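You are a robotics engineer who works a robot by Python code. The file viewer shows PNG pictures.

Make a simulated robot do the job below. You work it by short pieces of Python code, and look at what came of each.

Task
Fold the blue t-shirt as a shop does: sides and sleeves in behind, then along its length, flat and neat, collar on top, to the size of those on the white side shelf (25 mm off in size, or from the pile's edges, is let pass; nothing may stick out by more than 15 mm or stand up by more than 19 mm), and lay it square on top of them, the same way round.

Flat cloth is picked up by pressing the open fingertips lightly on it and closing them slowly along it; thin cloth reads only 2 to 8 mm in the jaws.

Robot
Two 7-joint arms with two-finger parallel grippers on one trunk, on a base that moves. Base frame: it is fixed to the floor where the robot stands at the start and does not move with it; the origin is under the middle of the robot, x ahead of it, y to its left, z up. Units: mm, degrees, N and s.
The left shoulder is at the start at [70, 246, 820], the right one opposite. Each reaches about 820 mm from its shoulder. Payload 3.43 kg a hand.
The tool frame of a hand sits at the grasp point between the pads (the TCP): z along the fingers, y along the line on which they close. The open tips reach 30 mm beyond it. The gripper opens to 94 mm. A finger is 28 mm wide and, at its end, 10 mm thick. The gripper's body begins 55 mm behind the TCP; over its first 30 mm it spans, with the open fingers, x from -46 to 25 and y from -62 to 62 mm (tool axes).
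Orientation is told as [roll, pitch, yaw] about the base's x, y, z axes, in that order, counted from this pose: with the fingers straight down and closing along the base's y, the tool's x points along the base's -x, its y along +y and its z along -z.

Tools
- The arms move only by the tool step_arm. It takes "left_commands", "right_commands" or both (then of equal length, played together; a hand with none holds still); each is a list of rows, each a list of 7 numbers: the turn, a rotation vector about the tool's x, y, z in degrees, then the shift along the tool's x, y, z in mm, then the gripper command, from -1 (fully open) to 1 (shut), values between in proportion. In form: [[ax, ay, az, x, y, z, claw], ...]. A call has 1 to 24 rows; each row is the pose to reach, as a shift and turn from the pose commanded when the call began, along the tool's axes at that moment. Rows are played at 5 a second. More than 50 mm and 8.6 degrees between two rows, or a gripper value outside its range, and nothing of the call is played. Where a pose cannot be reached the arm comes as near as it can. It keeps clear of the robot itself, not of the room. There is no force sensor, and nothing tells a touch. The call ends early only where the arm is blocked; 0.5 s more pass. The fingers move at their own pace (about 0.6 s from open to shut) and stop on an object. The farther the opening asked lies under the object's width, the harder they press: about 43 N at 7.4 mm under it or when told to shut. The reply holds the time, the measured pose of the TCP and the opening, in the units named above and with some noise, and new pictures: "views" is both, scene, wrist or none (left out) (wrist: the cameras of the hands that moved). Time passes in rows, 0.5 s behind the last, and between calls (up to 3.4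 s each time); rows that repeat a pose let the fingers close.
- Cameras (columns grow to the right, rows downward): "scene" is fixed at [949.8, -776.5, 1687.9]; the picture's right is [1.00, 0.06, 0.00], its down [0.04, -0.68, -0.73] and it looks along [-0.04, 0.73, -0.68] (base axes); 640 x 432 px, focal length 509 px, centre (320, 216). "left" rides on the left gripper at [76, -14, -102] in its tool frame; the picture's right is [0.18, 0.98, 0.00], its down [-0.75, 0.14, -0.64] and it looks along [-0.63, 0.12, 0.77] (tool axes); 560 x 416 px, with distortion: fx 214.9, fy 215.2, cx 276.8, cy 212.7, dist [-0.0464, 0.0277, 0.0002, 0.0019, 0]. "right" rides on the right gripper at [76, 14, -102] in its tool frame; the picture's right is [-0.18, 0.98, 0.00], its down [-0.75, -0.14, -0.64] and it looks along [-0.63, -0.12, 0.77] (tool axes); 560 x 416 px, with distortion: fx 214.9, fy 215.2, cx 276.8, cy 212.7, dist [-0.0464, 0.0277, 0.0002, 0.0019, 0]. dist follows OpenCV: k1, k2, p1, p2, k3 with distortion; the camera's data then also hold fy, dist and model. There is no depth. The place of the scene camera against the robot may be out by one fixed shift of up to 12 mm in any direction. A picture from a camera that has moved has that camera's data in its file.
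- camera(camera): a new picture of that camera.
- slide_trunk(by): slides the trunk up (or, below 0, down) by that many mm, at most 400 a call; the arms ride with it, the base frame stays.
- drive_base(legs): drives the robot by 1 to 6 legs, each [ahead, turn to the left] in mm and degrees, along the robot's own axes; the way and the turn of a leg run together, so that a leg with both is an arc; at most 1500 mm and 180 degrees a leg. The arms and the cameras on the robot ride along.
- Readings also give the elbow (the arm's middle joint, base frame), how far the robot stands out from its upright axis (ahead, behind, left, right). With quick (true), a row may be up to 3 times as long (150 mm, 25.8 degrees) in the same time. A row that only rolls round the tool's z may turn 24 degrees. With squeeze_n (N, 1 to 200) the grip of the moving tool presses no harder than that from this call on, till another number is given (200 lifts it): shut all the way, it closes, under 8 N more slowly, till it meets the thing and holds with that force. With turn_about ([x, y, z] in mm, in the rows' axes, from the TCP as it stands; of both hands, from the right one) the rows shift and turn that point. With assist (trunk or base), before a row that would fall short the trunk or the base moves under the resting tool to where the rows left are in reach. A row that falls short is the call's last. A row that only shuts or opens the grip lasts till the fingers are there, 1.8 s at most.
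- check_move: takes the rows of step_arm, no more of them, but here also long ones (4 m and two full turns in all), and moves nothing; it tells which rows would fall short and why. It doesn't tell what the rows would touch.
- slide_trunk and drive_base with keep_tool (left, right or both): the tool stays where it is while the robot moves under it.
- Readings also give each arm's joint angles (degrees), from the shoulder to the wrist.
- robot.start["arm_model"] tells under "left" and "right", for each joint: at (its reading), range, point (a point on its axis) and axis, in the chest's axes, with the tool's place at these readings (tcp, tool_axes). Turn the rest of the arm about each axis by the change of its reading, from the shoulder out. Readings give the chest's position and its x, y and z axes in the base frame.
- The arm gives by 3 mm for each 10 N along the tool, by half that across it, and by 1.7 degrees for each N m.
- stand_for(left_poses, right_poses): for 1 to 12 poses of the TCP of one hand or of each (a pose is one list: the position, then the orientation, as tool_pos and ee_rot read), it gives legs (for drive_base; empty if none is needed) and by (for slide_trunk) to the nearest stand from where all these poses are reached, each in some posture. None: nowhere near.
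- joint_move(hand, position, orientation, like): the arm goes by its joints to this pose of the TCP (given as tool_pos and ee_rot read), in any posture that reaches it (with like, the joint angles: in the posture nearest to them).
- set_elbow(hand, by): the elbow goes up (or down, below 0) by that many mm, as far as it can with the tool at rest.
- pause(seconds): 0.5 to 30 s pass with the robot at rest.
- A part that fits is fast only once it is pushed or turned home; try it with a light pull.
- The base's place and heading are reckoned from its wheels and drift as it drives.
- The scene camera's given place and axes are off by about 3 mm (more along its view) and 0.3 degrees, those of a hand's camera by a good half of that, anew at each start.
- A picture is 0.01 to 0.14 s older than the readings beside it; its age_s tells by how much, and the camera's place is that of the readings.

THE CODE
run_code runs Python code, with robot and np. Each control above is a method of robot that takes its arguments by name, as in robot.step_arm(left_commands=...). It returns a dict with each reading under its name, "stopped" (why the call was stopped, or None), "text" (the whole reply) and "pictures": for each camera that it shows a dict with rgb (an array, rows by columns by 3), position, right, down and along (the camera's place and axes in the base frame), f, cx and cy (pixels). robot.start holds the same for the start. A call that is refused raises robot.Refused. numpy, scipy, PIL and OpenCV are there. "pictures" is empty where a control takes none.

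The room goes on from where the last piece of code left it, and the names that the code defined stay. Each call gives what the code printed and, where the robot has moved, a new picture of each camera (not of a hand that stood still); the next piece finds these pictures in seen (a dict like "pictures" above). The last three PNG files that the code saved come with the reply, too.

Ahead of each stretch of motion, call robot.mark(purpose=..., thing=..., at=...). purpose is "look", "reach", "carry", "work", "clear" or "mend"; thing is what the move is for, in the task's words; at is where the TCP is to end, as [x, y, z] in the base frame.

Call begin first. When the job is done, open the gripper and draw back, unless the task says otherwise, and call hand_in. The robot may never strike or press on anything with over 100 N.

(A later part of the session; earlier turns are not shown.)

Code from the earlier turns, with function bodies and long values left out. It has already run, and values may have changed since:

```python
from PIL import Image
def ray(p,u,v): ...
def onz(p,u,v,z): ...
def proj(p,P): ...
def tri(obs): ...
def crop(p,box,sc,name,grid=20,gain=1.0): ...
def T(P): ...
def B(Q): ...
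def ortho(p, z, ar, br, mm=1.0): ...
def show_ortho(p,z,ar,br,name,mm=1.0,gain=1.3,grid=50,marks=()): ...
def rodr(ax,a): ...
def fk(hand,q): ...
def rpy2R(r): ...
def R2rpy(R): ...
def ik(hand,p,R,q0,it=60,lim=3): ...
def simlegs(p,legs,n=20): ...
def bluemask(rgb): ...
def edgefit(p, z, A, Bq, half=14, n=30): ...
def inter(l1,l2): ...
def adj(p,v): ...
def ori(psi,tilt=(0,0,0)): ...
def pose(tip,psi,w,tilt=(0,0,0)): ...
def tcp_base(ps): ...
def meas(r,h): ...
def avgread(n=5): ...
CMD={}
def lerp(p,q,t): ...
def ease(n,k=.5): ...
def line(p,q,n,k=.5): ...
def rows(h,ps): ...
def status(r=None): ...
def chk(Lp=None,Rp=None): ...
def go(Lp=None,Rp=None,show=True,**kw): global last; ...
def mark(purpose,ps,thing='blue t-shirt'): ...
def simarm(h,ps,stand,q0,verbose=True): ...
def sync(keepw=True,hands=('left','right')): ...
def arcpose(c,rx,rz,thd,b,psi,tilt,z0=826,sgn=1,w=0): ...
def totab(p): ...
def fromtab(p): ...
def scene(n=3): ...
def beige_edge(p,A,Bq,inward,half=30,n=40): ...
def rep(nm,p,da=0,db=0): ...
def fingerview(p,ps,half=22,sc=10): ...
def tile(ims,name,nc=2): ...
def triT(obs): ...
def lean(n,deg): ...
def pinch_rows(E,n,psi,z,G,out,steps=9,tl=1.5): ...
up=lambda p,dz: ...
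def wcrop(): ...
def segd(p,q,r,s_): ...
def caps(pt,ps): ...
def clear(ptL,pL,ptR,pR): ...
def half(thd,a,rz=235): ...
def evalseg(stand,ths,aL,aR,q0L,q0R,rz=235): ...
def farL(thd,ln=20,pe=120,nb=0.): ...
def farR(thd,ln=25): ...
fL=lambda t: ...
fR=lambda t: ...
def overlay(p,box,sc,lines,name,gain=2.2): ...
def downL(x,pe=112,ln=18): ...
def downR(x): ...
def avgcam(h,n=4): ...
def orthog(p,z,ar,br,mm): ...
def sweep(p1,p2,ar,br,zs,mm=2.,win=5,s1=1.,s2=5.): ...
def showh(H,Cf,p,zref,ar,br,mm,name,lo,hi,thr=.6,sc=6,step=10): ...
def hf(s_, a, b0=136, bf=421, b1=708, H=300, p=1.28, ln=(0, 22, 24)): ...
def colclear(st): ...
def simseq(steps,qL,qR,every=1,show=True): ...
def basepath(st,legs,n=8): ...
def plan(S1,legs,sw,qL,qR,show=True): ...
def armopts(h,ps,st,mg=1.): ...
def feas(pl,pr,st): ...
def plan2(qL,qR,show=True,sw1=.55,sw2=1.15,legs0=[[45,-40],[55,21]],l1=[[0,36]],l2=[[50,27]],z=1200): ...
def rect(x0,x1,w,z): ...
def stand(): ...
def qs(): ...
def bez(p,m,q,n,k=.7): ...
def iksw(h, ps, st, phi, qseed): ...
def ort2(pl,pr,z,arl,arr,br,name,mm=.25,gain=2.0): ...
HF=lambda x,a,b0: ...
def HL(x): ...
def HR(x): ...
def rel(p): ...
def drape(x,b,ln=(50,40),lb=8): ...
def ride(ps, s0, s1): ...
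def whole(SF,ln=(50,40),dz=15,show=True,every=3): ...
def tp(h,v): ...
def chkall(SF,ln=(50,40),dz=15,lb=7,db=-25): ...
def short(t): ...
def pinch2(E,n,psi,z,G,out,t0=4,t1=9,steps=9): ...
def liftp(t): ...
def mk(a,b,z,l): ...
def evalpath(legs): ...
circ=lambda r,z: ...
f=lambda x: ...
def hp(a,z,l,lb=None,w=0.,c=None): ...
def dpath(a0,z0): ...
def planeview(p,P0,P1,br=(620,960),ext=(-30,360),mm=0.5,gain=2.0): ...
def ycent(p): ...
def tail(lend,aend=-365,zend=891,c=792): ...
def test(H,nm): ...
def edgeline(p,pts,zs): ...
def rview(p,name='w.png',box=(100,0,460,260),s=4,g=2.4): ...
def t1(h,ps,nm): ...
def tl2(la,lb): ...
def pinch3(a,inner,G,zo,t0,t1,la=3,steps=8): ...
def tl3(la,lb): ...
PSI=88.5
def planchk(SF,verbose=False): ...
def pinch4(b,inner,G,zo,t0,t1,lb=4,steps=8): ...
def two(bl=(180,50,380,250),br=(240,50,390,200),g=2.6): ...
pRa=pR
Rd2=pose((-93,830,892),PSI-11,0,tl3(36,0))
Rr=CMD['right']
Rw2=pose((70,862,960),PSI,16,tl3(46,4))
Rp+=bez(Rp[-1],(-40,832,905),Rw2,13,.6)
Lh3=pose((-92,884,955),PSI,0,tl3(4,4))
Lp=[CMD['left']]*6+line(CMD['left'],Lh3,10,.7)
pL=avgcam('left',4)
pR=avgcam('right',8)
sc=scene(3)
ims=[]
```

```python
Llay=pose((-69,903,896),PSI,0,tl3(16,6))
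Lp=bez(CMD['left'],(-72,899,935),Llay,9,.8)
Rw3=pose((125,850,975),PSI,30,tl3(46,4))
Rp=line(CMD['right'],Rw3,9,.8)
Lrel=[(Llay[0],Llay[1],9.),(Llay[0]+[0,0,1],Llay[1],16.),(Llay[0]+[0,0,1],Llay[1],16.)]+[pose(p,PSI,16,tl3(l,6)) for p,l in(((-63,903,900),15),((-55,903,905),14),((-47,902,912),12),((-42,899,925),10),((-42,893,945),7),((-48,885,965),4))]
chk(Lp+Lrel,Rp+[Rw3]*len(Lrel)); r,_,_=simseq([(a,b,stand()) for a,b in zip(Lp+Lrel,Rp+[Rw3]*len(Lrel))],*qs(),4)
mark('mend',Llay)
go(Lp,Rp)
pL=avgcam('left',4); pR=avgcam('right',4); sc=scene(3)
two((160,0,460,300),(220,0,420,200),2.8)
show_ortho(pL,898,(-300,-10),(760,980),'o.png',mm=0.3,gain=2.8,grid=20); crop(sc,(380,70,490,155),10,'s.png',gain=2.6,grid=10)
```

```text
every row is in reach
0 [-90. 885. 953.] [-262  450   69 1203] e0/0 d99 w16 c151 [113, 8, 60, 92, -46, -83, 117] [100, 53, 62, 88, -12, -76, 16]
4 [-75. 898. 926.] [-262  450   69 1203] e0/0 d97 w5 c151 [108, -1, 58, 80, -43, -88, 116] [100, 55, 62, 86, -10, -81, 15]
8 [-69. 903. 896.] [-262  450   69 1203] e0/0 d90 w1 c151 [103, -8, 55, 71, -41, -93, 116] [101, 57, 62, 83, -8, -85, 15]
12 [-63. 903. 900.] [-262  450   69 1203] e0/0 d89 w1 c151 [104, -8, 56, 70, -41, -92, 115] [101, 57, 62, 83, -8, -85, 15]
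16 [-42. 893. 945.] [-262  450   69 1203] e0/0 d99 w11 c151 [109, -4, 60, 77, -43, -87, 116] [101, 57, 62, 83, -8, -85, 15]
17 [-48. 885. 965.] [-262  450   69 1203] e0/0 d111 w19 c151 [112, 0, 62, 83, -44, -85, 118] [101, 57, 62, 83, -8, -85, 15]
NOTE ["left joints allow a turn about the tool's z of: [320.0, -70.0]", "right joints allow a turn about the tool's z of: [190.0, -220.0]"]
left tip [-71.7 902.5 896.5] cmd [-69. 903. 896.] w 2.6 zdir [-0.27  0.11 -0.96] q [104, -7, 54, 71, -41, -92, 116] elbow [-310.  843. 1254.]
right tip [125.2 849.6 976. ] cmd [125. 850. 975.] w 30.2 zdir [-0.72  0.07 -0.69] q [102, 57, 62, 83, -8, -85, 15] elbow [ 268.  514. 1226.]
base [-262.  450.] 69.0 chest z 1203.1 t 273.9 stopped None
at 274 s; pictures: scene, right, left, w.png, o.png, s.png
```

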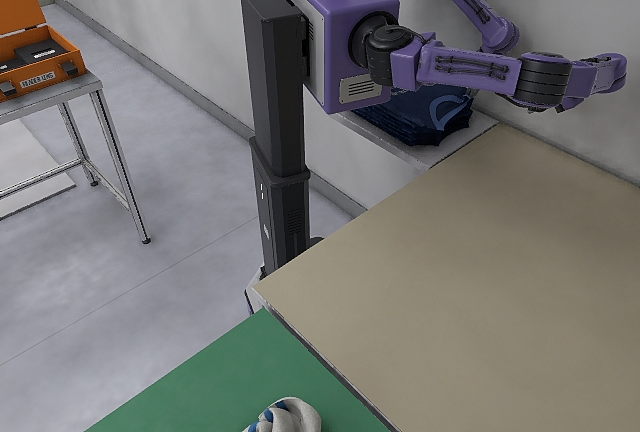

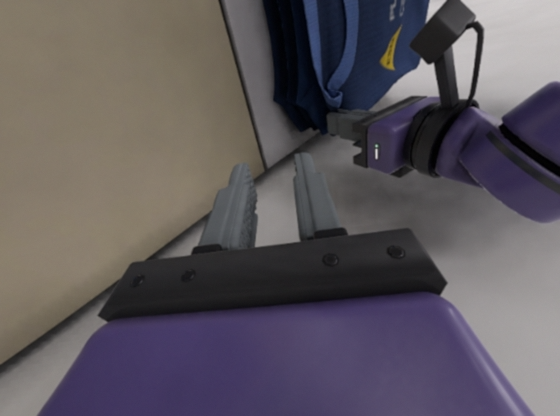

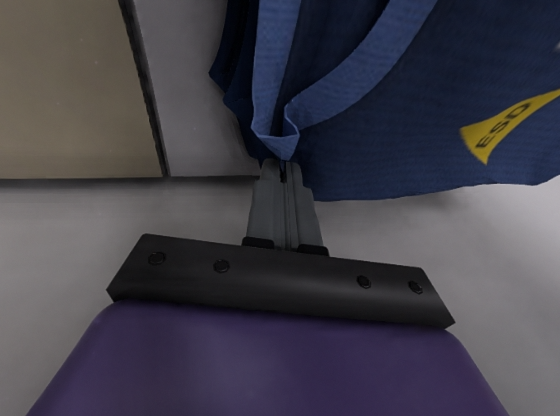

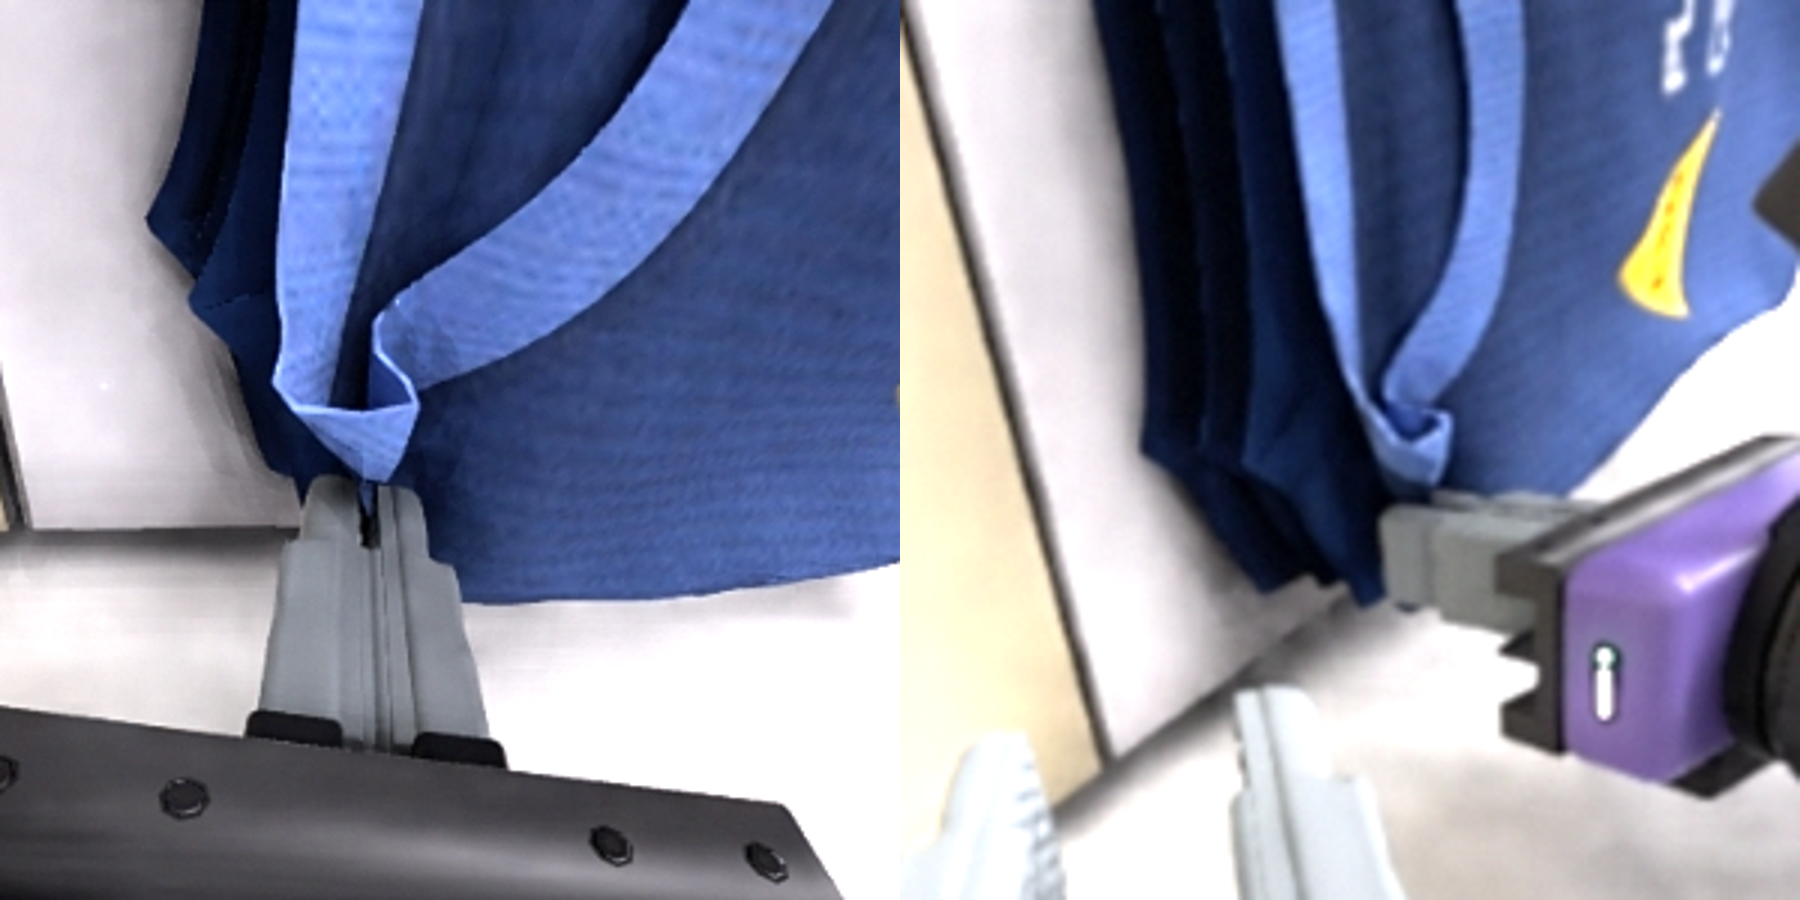

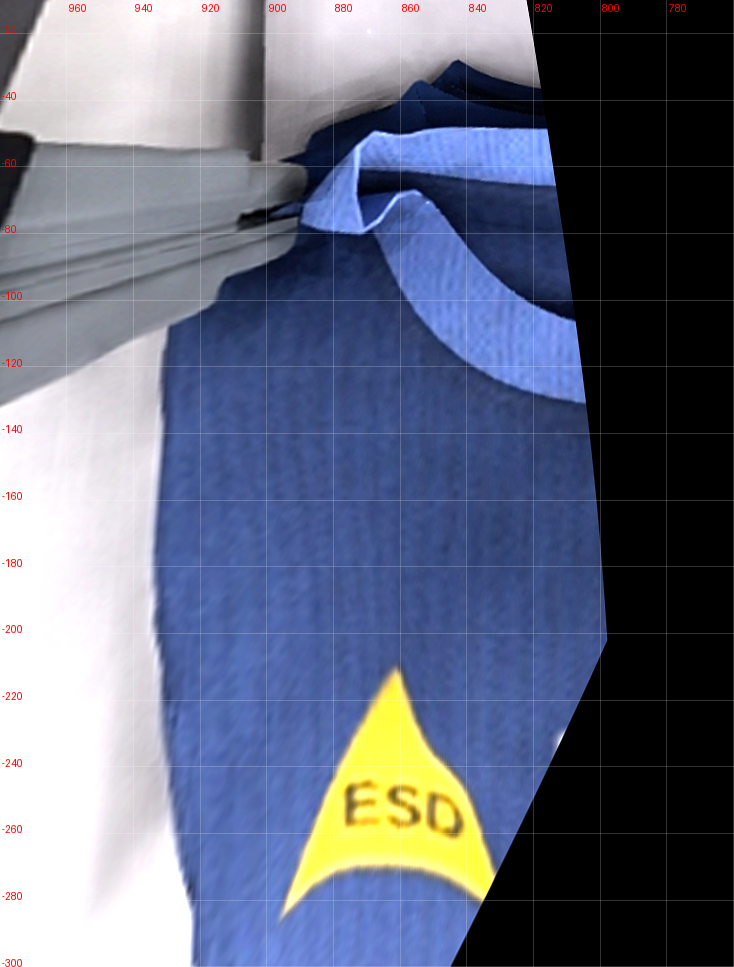

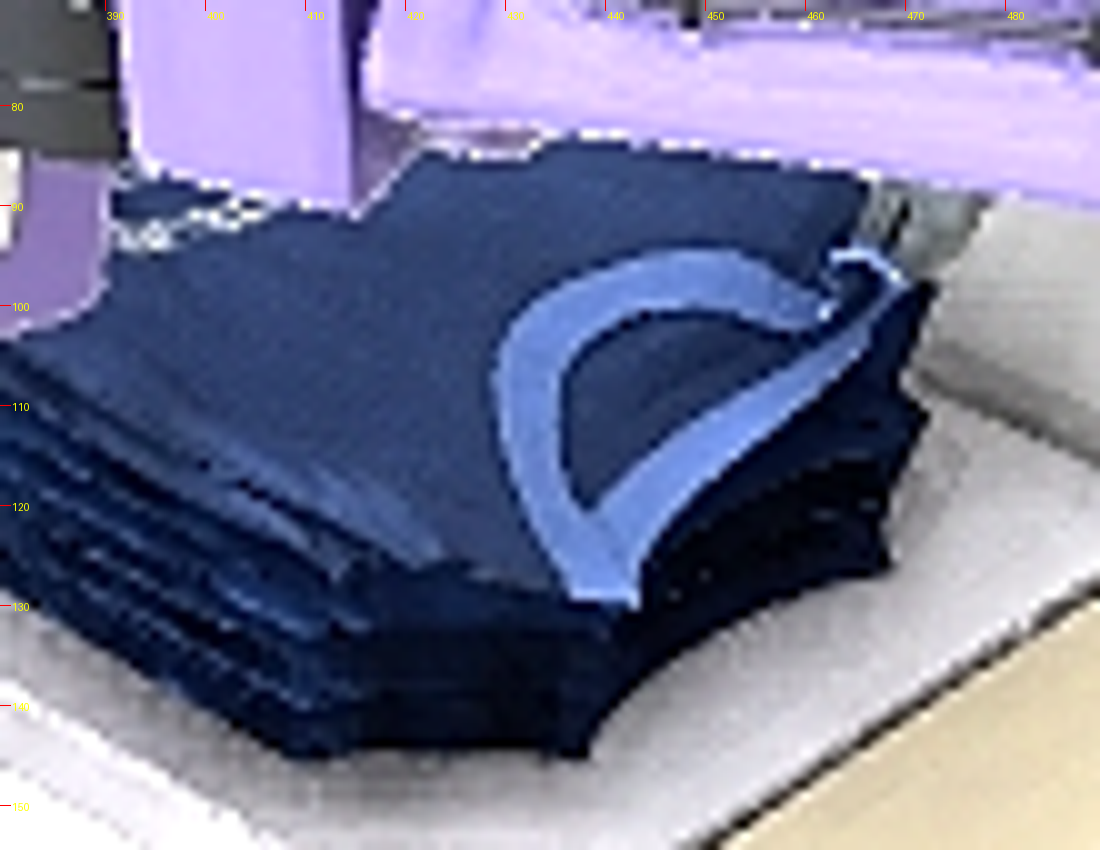

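```python
print(chk(Lrel,None))
mark('clear',Lrel[-1]); go(Lrel)
status()
```

```text
every row is in reach
None
NOTE ["left joints allow a turn about the tool's z of: [330.0, -70.0]"]
left tip [-48.  883.5 964.8] cmd [-48. 885. 965.] w 16.0 zdir [-0.07  0.11 -0.99] q [112, 1, 62, 84, -45, -85, 118] elbow [-349.  849. 1303.]
right tip [125.5 849.8 975.8] cmd [125. 850. 975.] w 30.2 zdir [-0.72  0.07 -0.69] q [100, 57, 64, 83, -9, -86, 16] elbow [ 271.  514. 1224.]
base [-262.  450.] 69.0 chest z 1202.4 t 276.8 stopped None
left tip [-48.  883.5 964.8] cmd [-48. 885. 965.] w 16.0 zdir [-0.07  0.11 -0.99] q [112, 1, 62, 84, -45, -85, 118] elbow [-349.  849. 1303.]
right tip [125.5 849.8 975.8] cmd [125. 850. 975.] w 30.2 zdir [-0.72  0.07 -0.69] q [100, 57, 64, 83, -9, -86, 16] elbow [ 271.  514. 1224.]
base [-262.  450.] 69.0 chest z 1202.4 t 276.8 stopped None
at 277 s; pictures: scene, left
```

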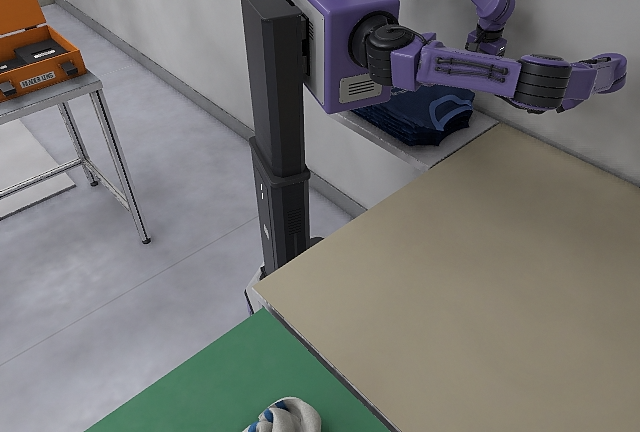

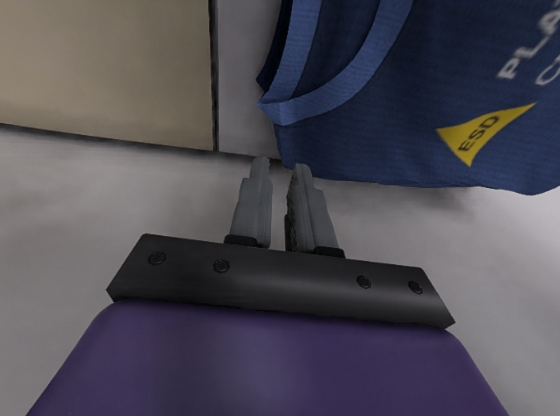

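```python
pL=avgcam('left',5); pR=avgcam('right',5); pS=scene(5)
Image.fromarray(np.clip(pL['rgb']*2.0,0,255).astype(np.uint8)).resize((1400,1040),Image.BICUBIC).save('a.png')
Image.fromarray(np.clip(pR['rgb']*2.0,0,255).astype(np.uint8)).resize((1400,1040),Image.BICUBIC).save('b.png')
crop(pS,(330,60,510,180),7,'c.png',gain=2.0)
print(T(pL['position']),T(pR['position']))
```

```text
[ -28.4697641   793.81107262 1089.1       ] [ 204.31654629  765.40238213 1073.9       ]
at 277 s; pictures: a.png, b.png, c.png
```

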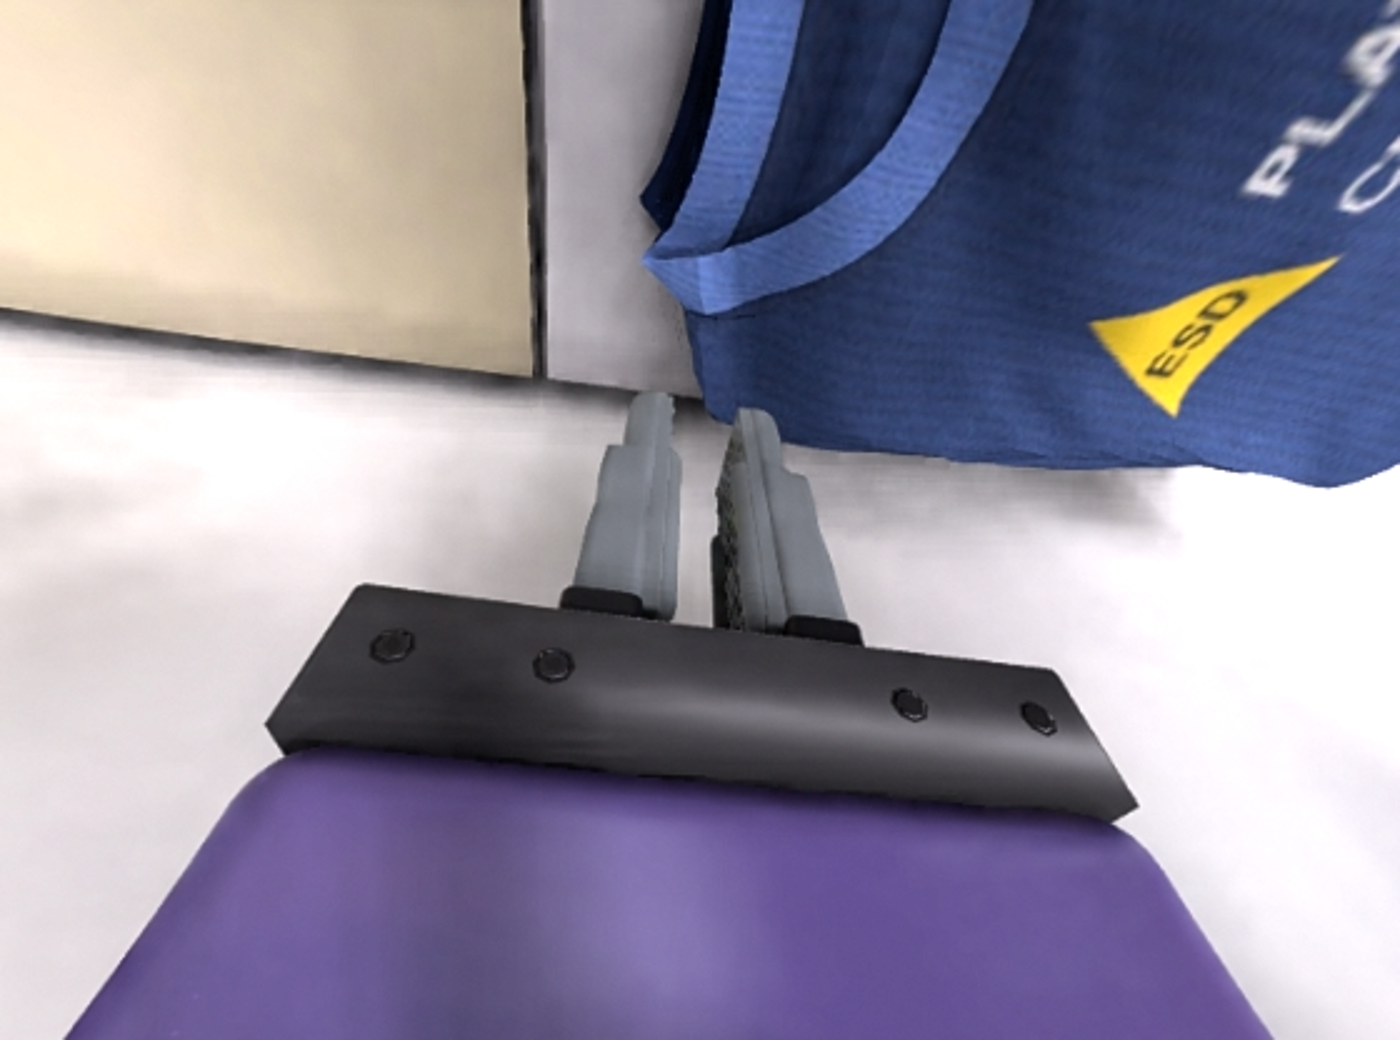

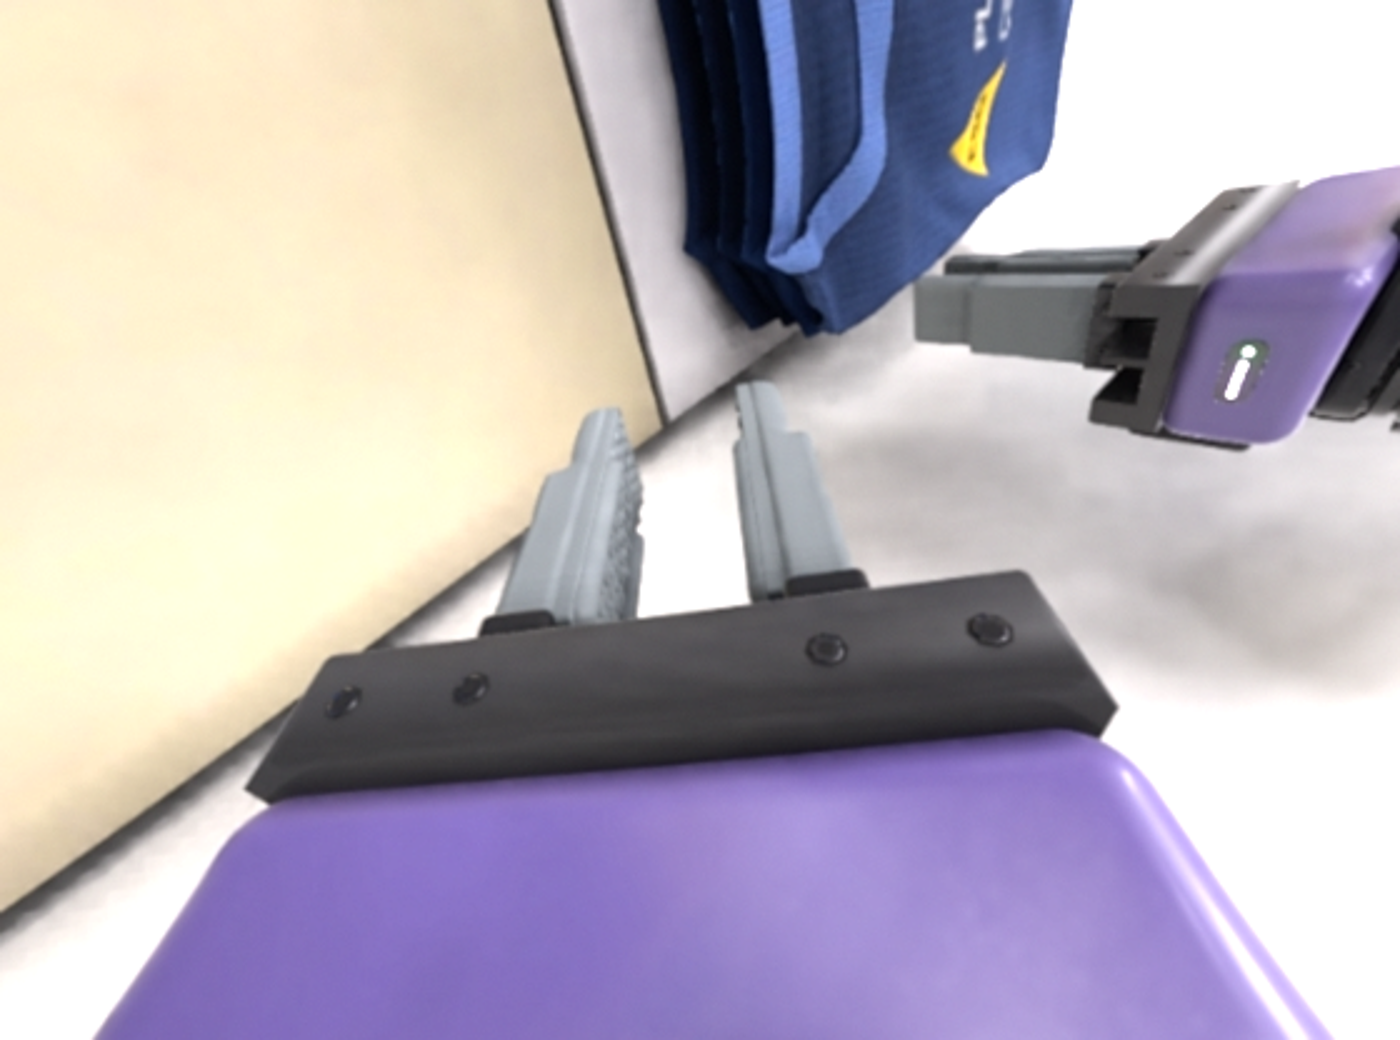

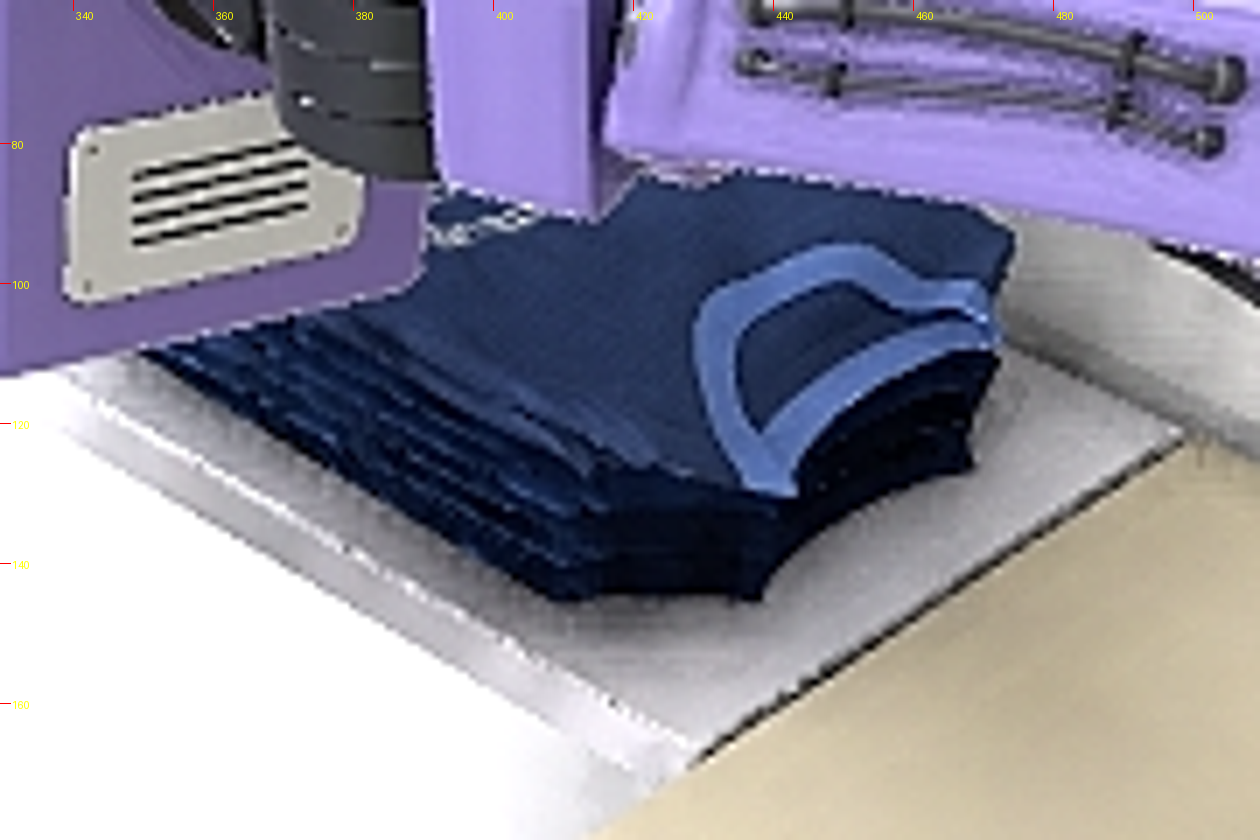

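```python
def k(u,v,s=2.5): return ((u+.5)/s-.5,(v+.5)/s-.5)
prs={'ESD apex far(-a)':((1341,256),(1006,59)),'ESD corner +a':((1088,323),(948,152)),'ESD corner wall':((1176,418),(987,178))}
for n,(l,r) in prs.items(): print(n,triT([(pL,*k(*l)),(pR,*k(*r))]))
crop(pL,(235,75,335,185),9,'a.png',gain=2.2,grid=10)
crop(pR,(280,60,380,150),10,'b.png',gain=2.2,grid=10)
```

```text
ESD apex far(-a) (array([-280.2,  827.5,  895.5]), [0.3, 0.3])
ESD corner +a (array([-206.2,  860.7,  895.6]), [0.0, 0.0])
ESD corner wall (array([-281.3,  896.2,  894.9]), [0.1, 0.1])
at 277 s; pictures: a.png, b.png
```

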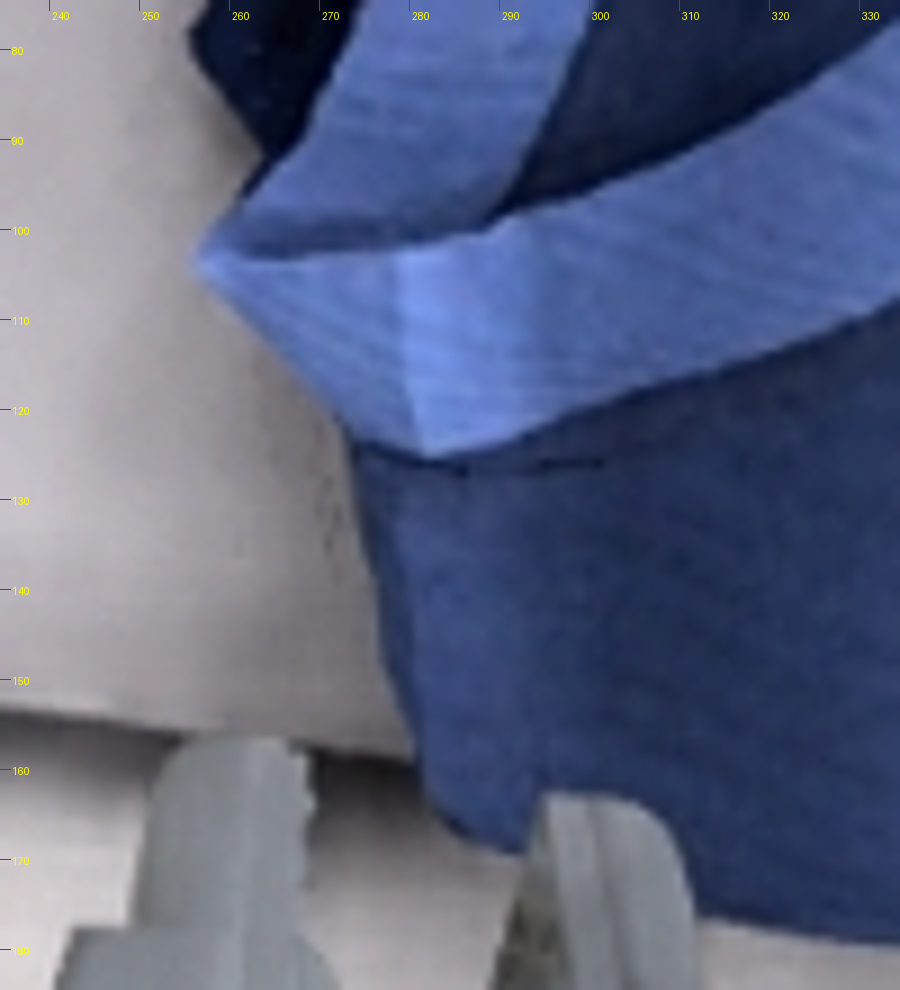

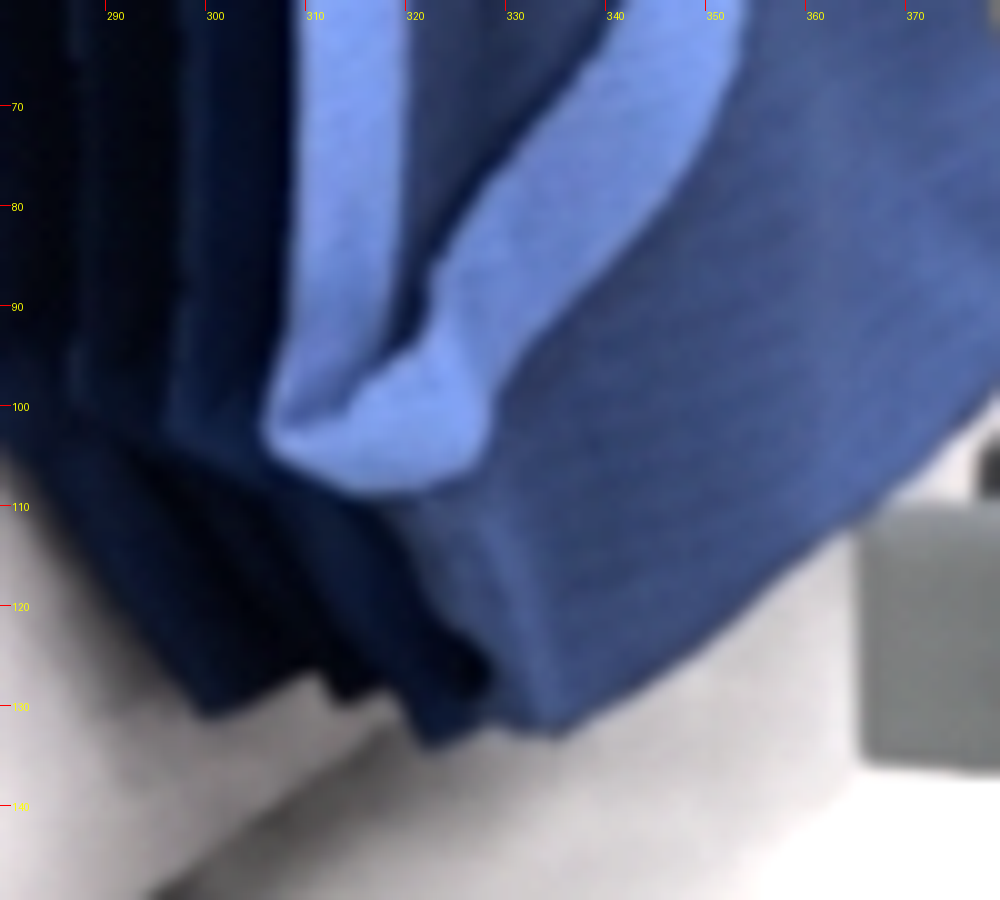

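```python
prs={'tip':((256.5,103),(306,103)),'kink inner':((279,102.5),(323,92)),'kink outer':((282,125),(327.5,104.5)),'shoulder cor':((285,168),(335,133)),'collar seam':((273.5,123),(317,109))}
for n,(l,r) in prs.items(): print(n,triT([(pL,*l),(pR,*r)]))
# wall-side edge in left cam, on assumed heights
for u,v in [(312,177),(340,180),(400,184),(450,186),(485,186),(510,191),(532,194),(555,187)]:
    print((u,v),[T(onz(pL,u,v,z)).round(0) for z in (890,900,910)])
print(triT([(pL,532,194),(pR,417,68)]))
```

```text
tip (array([-32.5, 866.2, 878.7]), [1.8, 1.8])
kink inner (array([-51.4, 858.2, 893.3]), [1.5, 1.5])
kink outer (array([-57.2, 876.3, 895.5]), [1.8, 1.8])
shoulder cor (array([-68. , 921.3, 899. ]), [0.9, 0.9])
collar seam (array([-50.6, 881. , 882.4]), [2.0, 2.0])
(312, 177) [array([-104.,  937.,  890.]), array([-100.,  930.,  900.]), array([-96., 922., 910.])]
(340, 180) [array([-138.,  937.,  890.]), array([-133.,  930.,  900.]), array([-127.,  923.,  910.])]
(400, 184) [array([-217.,  933.,  890.]), array([-207.,  926.,  900.]), array([-198.,  919.,  910.])]
(450, 186) [array([-285.,  928.,  890.]), array([-273.,  921.,  900.]), array([-260.,  915.,  910.])]
(485, 186) [array([-333.,  923.,  890.]), array([-318.,  916.,  900.]), array([-302.,  910.,  910.])]
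(510, 191) [array([-375.,  926.,  890.]), array([-358.,  920.,  900.]), array([-340.,  913.,  910.])]
(532, 194) [array([-411.,  928.,  890.]), array([-391.,  921.,  900.]), array([-372.,  914.,  910.])]
(555, 187) [array([-427.,  914.,  890.]), array([-407.,  908.,  900.]), array([-387.,  902.,  910.])]
(array([-390.1,  921.1,  900.8]), [0.6, 0.6])
at 277 s; pictures: none, as the robot has not moved
```

```python
pL0,pR0=pL,pR
Lq=pose((-190,760,1055),PSI,60)
Rq=(np.array([125.,715,985]),CMD['right'][1],60.)
Lb=bez(CMD['left'],(-70,830,1040),Lq,9); Rb=line(CMD['right'],Rq,9)
print(chk(Lb,Rb))
st=stand()
r=simseq([(l,r_,st) for l,r_ in zip(Lb,Rb)],*qs(),2)
```

```text
every row is in reach
None
0 [-51. 879. 973.] [-262  450   69 1202] e0/0 d115 w25 c151 [113, 2, 63, 85, -43, -86, 119] [101, 59, 63, 86, -10, -85, 16]
2 [ -68.  853. 1002.] [-262  450   69 1202] e0/0 d138 w48 c151 [118, 6, 65, 93, -40, -86, 122] [103, 65, 62, 93, -12, -85, 17]
4 [-106.  817. 1031.] [-262  450   69 1202] e0/0 d183 w50 c151 [124, 13, 67, 106, -38, -85, 126] [105, 73, 61, 101, -15, -86, 19]
6 [-155.  781. 1049.] [-262  450   69 1202] e0/0 d228 w56 c151 [129, 22, 68, 120, -36, -84, 129] [107, 81, 61, 107, -18, -88, 21]
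8 [-190.  760. 1055.] [-262  450   69 1202] e0/0 d231 w61 c151 [132, 29, 69, 129, -35, -83, 131] [108, 86, 61, 111, -19, -90, 23]
at 277 s; pictures: scene
```

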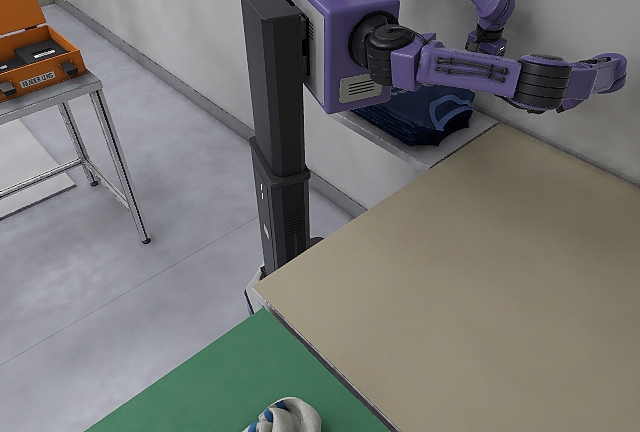

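```python
mark('clear',Lb[-1]); go(Lb,Rb)
pL=avgcam('left',6); pR=avgcam('right',6); pS=scene(5)
Image.fromarray(np.clip(pL['rgb']*1.8,0,255).astype(np.uint8)).resize((1400,1040),Image.BICUBIC).save('a.png')
rview(pR,'b.png',box=(200,0,480,240),s=5,g=2.2)
crop(pS,(330,60,510,180),7,'c.png',gain=2.0)
print(T(pL['position']),T(pR['position']))
```

```text
NOTE ["left joints allow a turn about the tool's z of: [360.0, -80.0]", "right joints allow a turn about the tool's z of: [150.0, -190.0]"]
left tip [-190.1  758.8 1056.8] cmd [-190.  760. 1055.] w 60.0 zdir [ 0.  0. -1.] q [133, 29, 69, 129, -35, -83, 131] elbow [-503.  837. 1376.]
right tip [123.5 714.7 984.8] cmd [125. 715. 985.] w 60.4 zdir [-0.72  0.07 -0.7 ] q [109, 86, 60, 111, -20, -90, 23] elbow [ 278.  369. 1203.]
base [-262.  450.] 69.0 chest z 1202.1 t 279.4 stopped None
[-178.09684893  682.23264512 1189.        ] [ 203.66323785  629.27779512 1084.9       ]
at 279 s; pictures: scene, right, left, a.png, b.png, c.png
```

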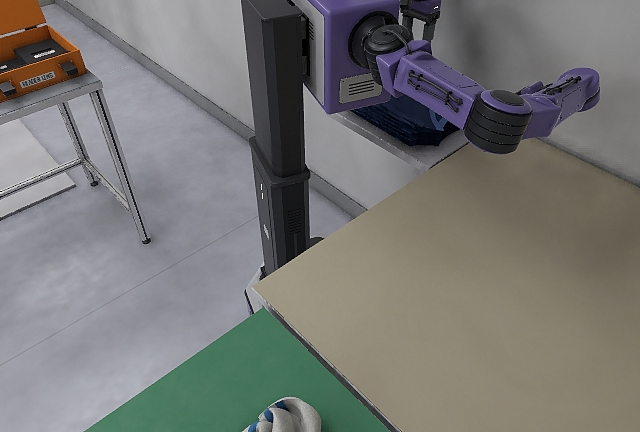

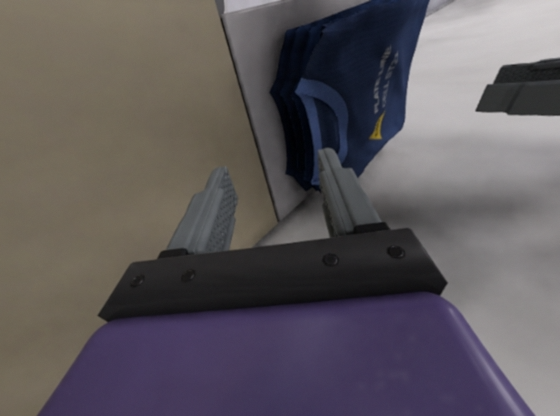

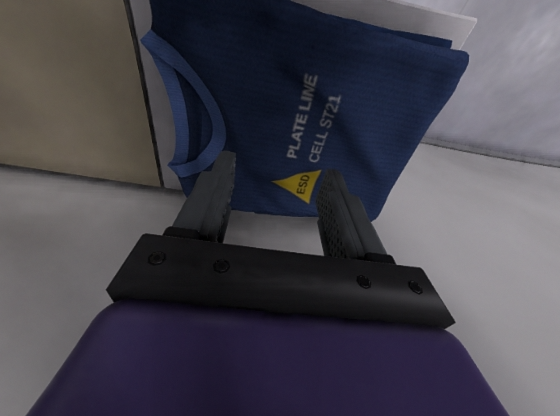

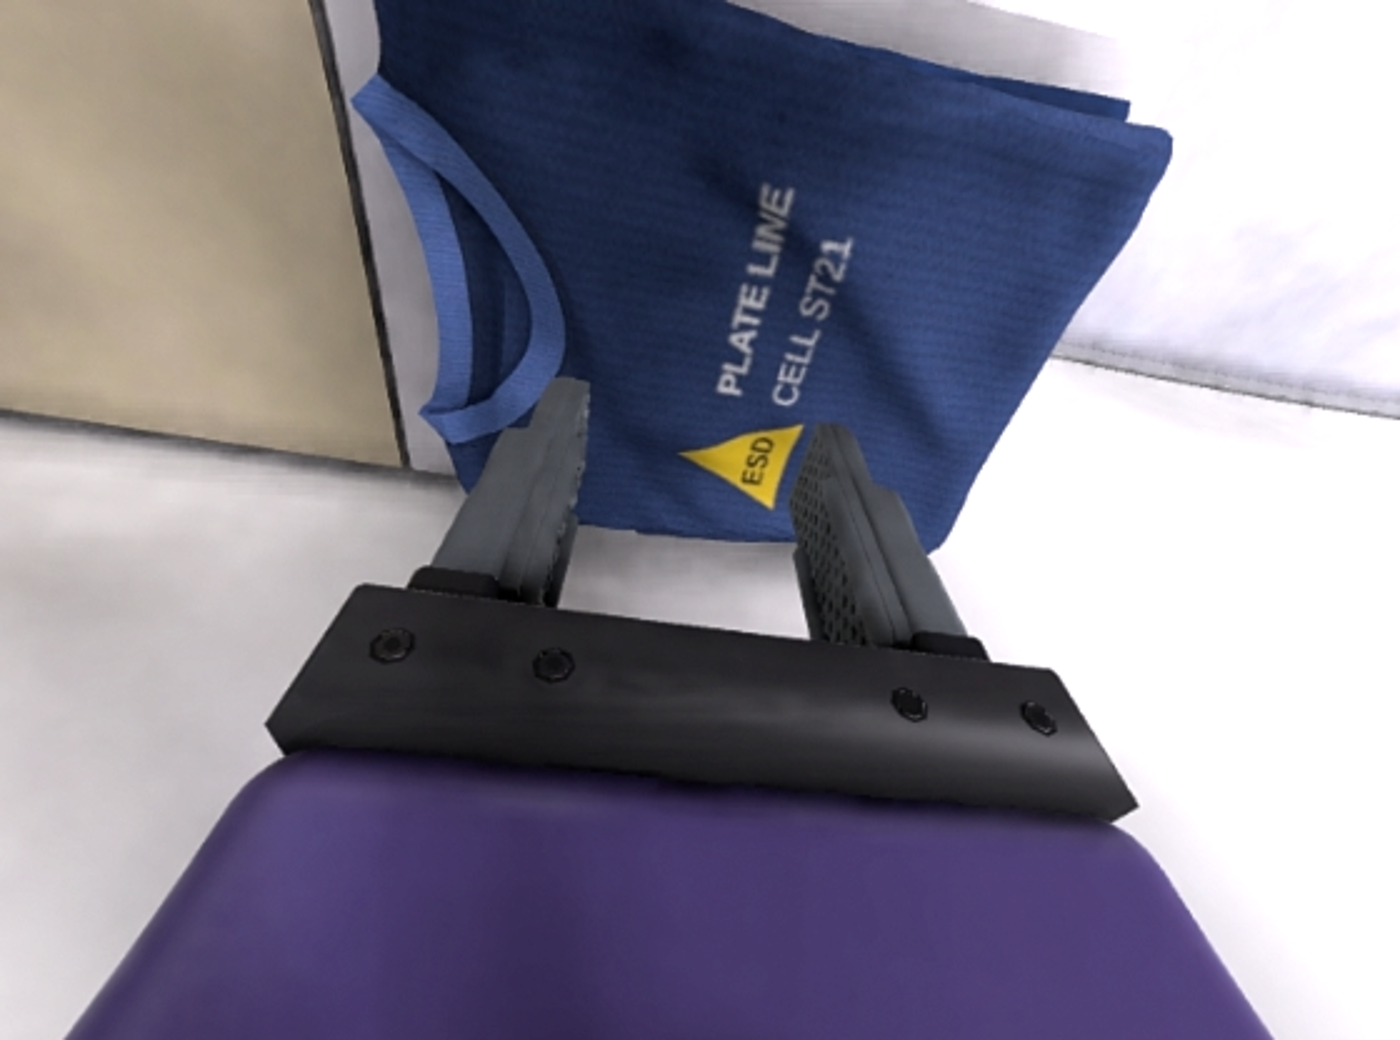

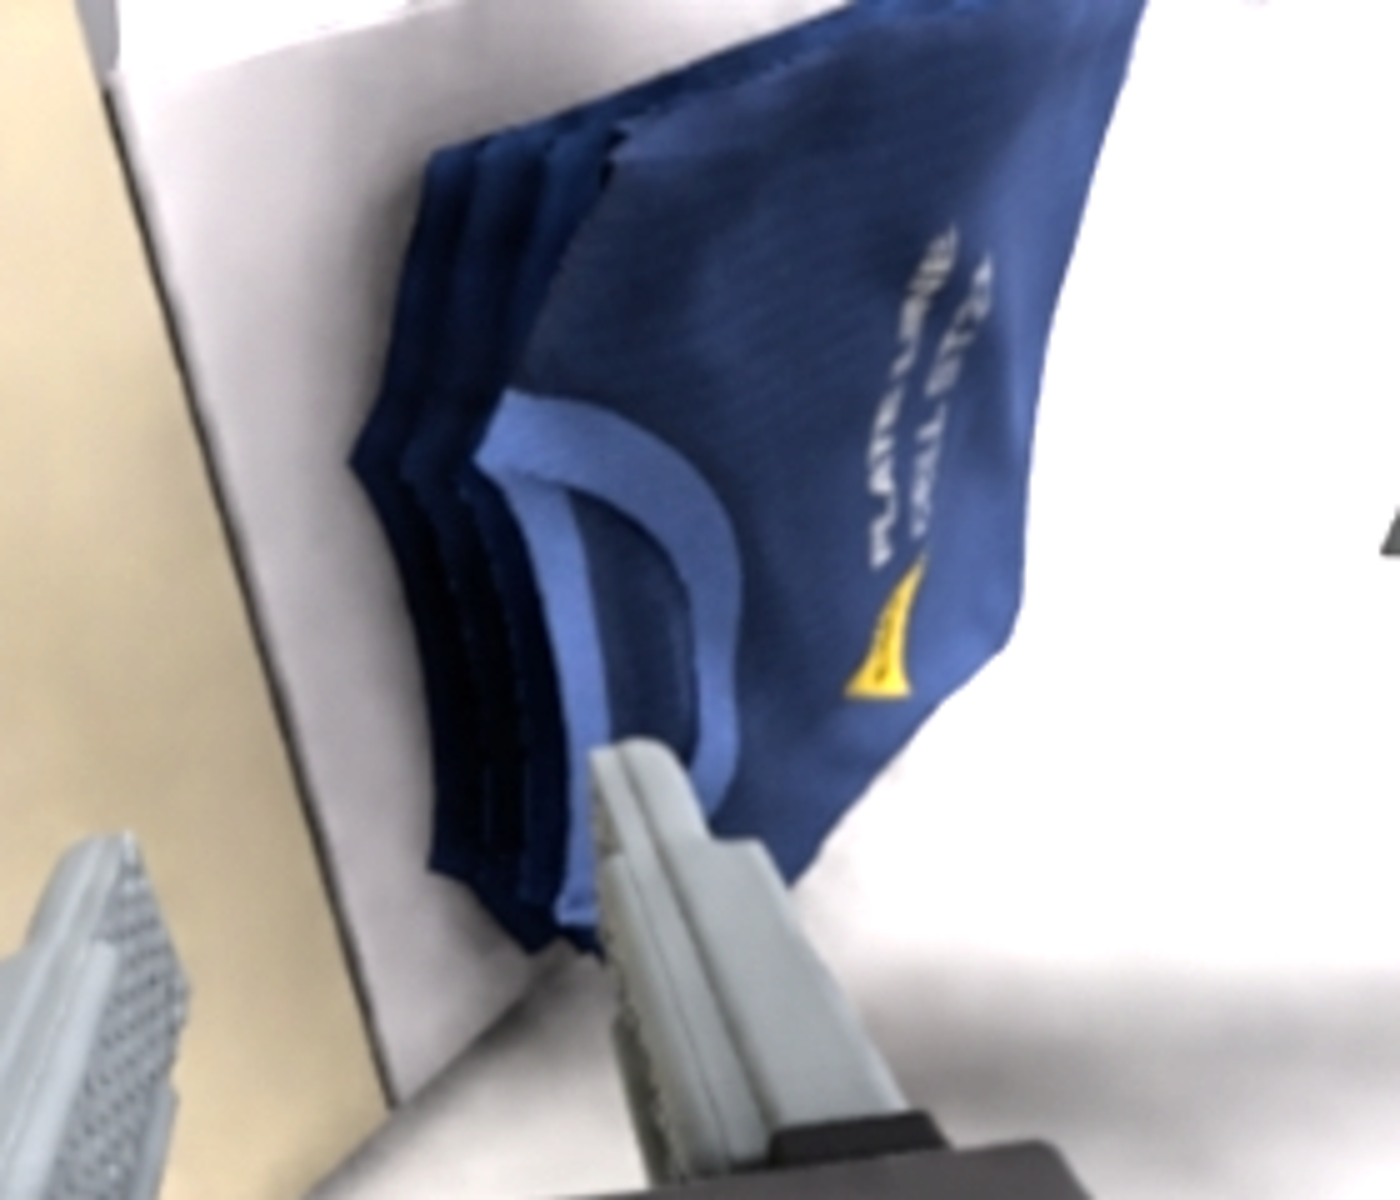

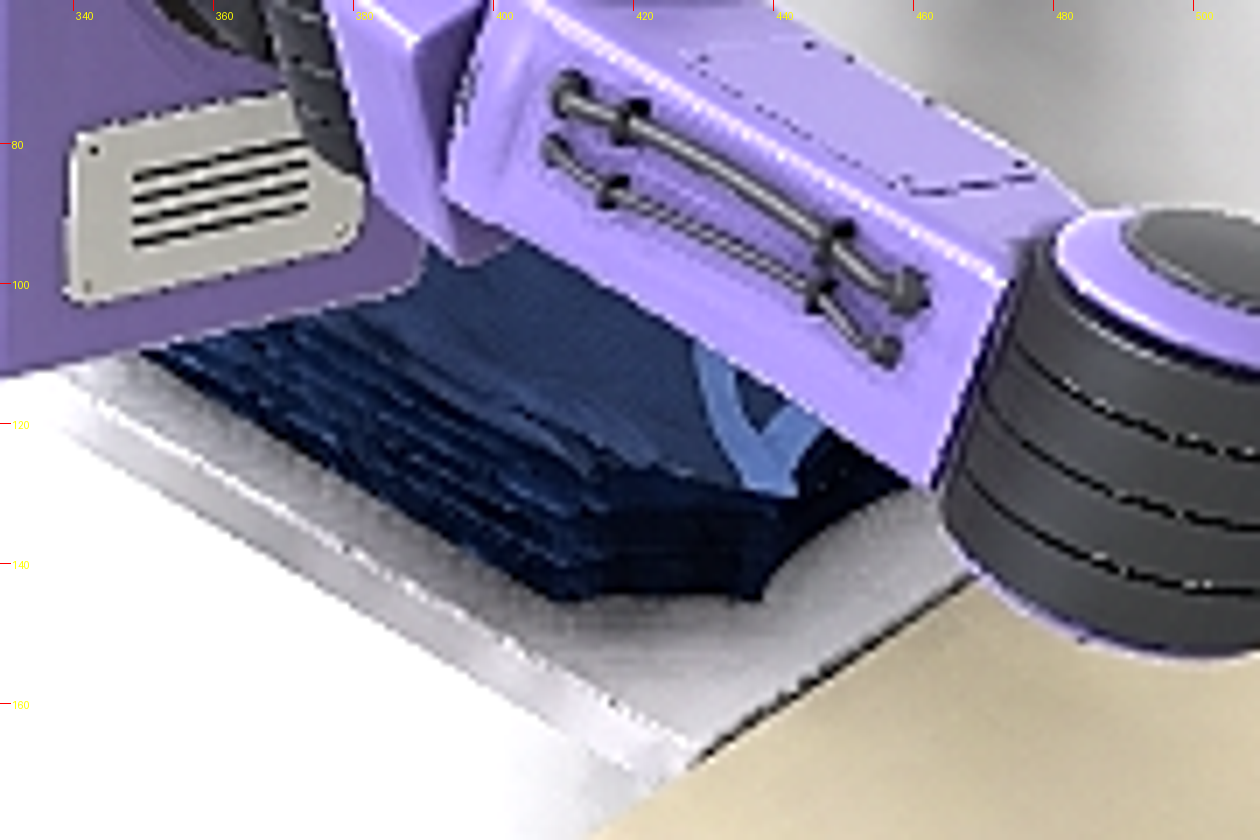

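```python
show_ortho(pL,898,(-440,20),(620,970),'a.png',mm=0.4,gain=2.0,grid=25)
ar,br=(-410,-10),(640,940)
zs=np.arange(870,930,1.)
H,Cf=sweep(pL,pR,ar,br,zs,mm=2.,win=5)
showh(H,Cf,pL,898,ar,br,2.,'b.png',870,930,thr=.55,sc=6,step=8)
H2,Cf2=sweep(pL,pL0,ar,br,zs,mm=1.,win=8,s1=.8,s2=4)
showh(H2,Cf2,pL,898,ar,br,1.,'c.png',870,930,thr=.55,sc=3,step=16)
```

```text
at 279 s; pictures: a.png, b.png, c.png
```

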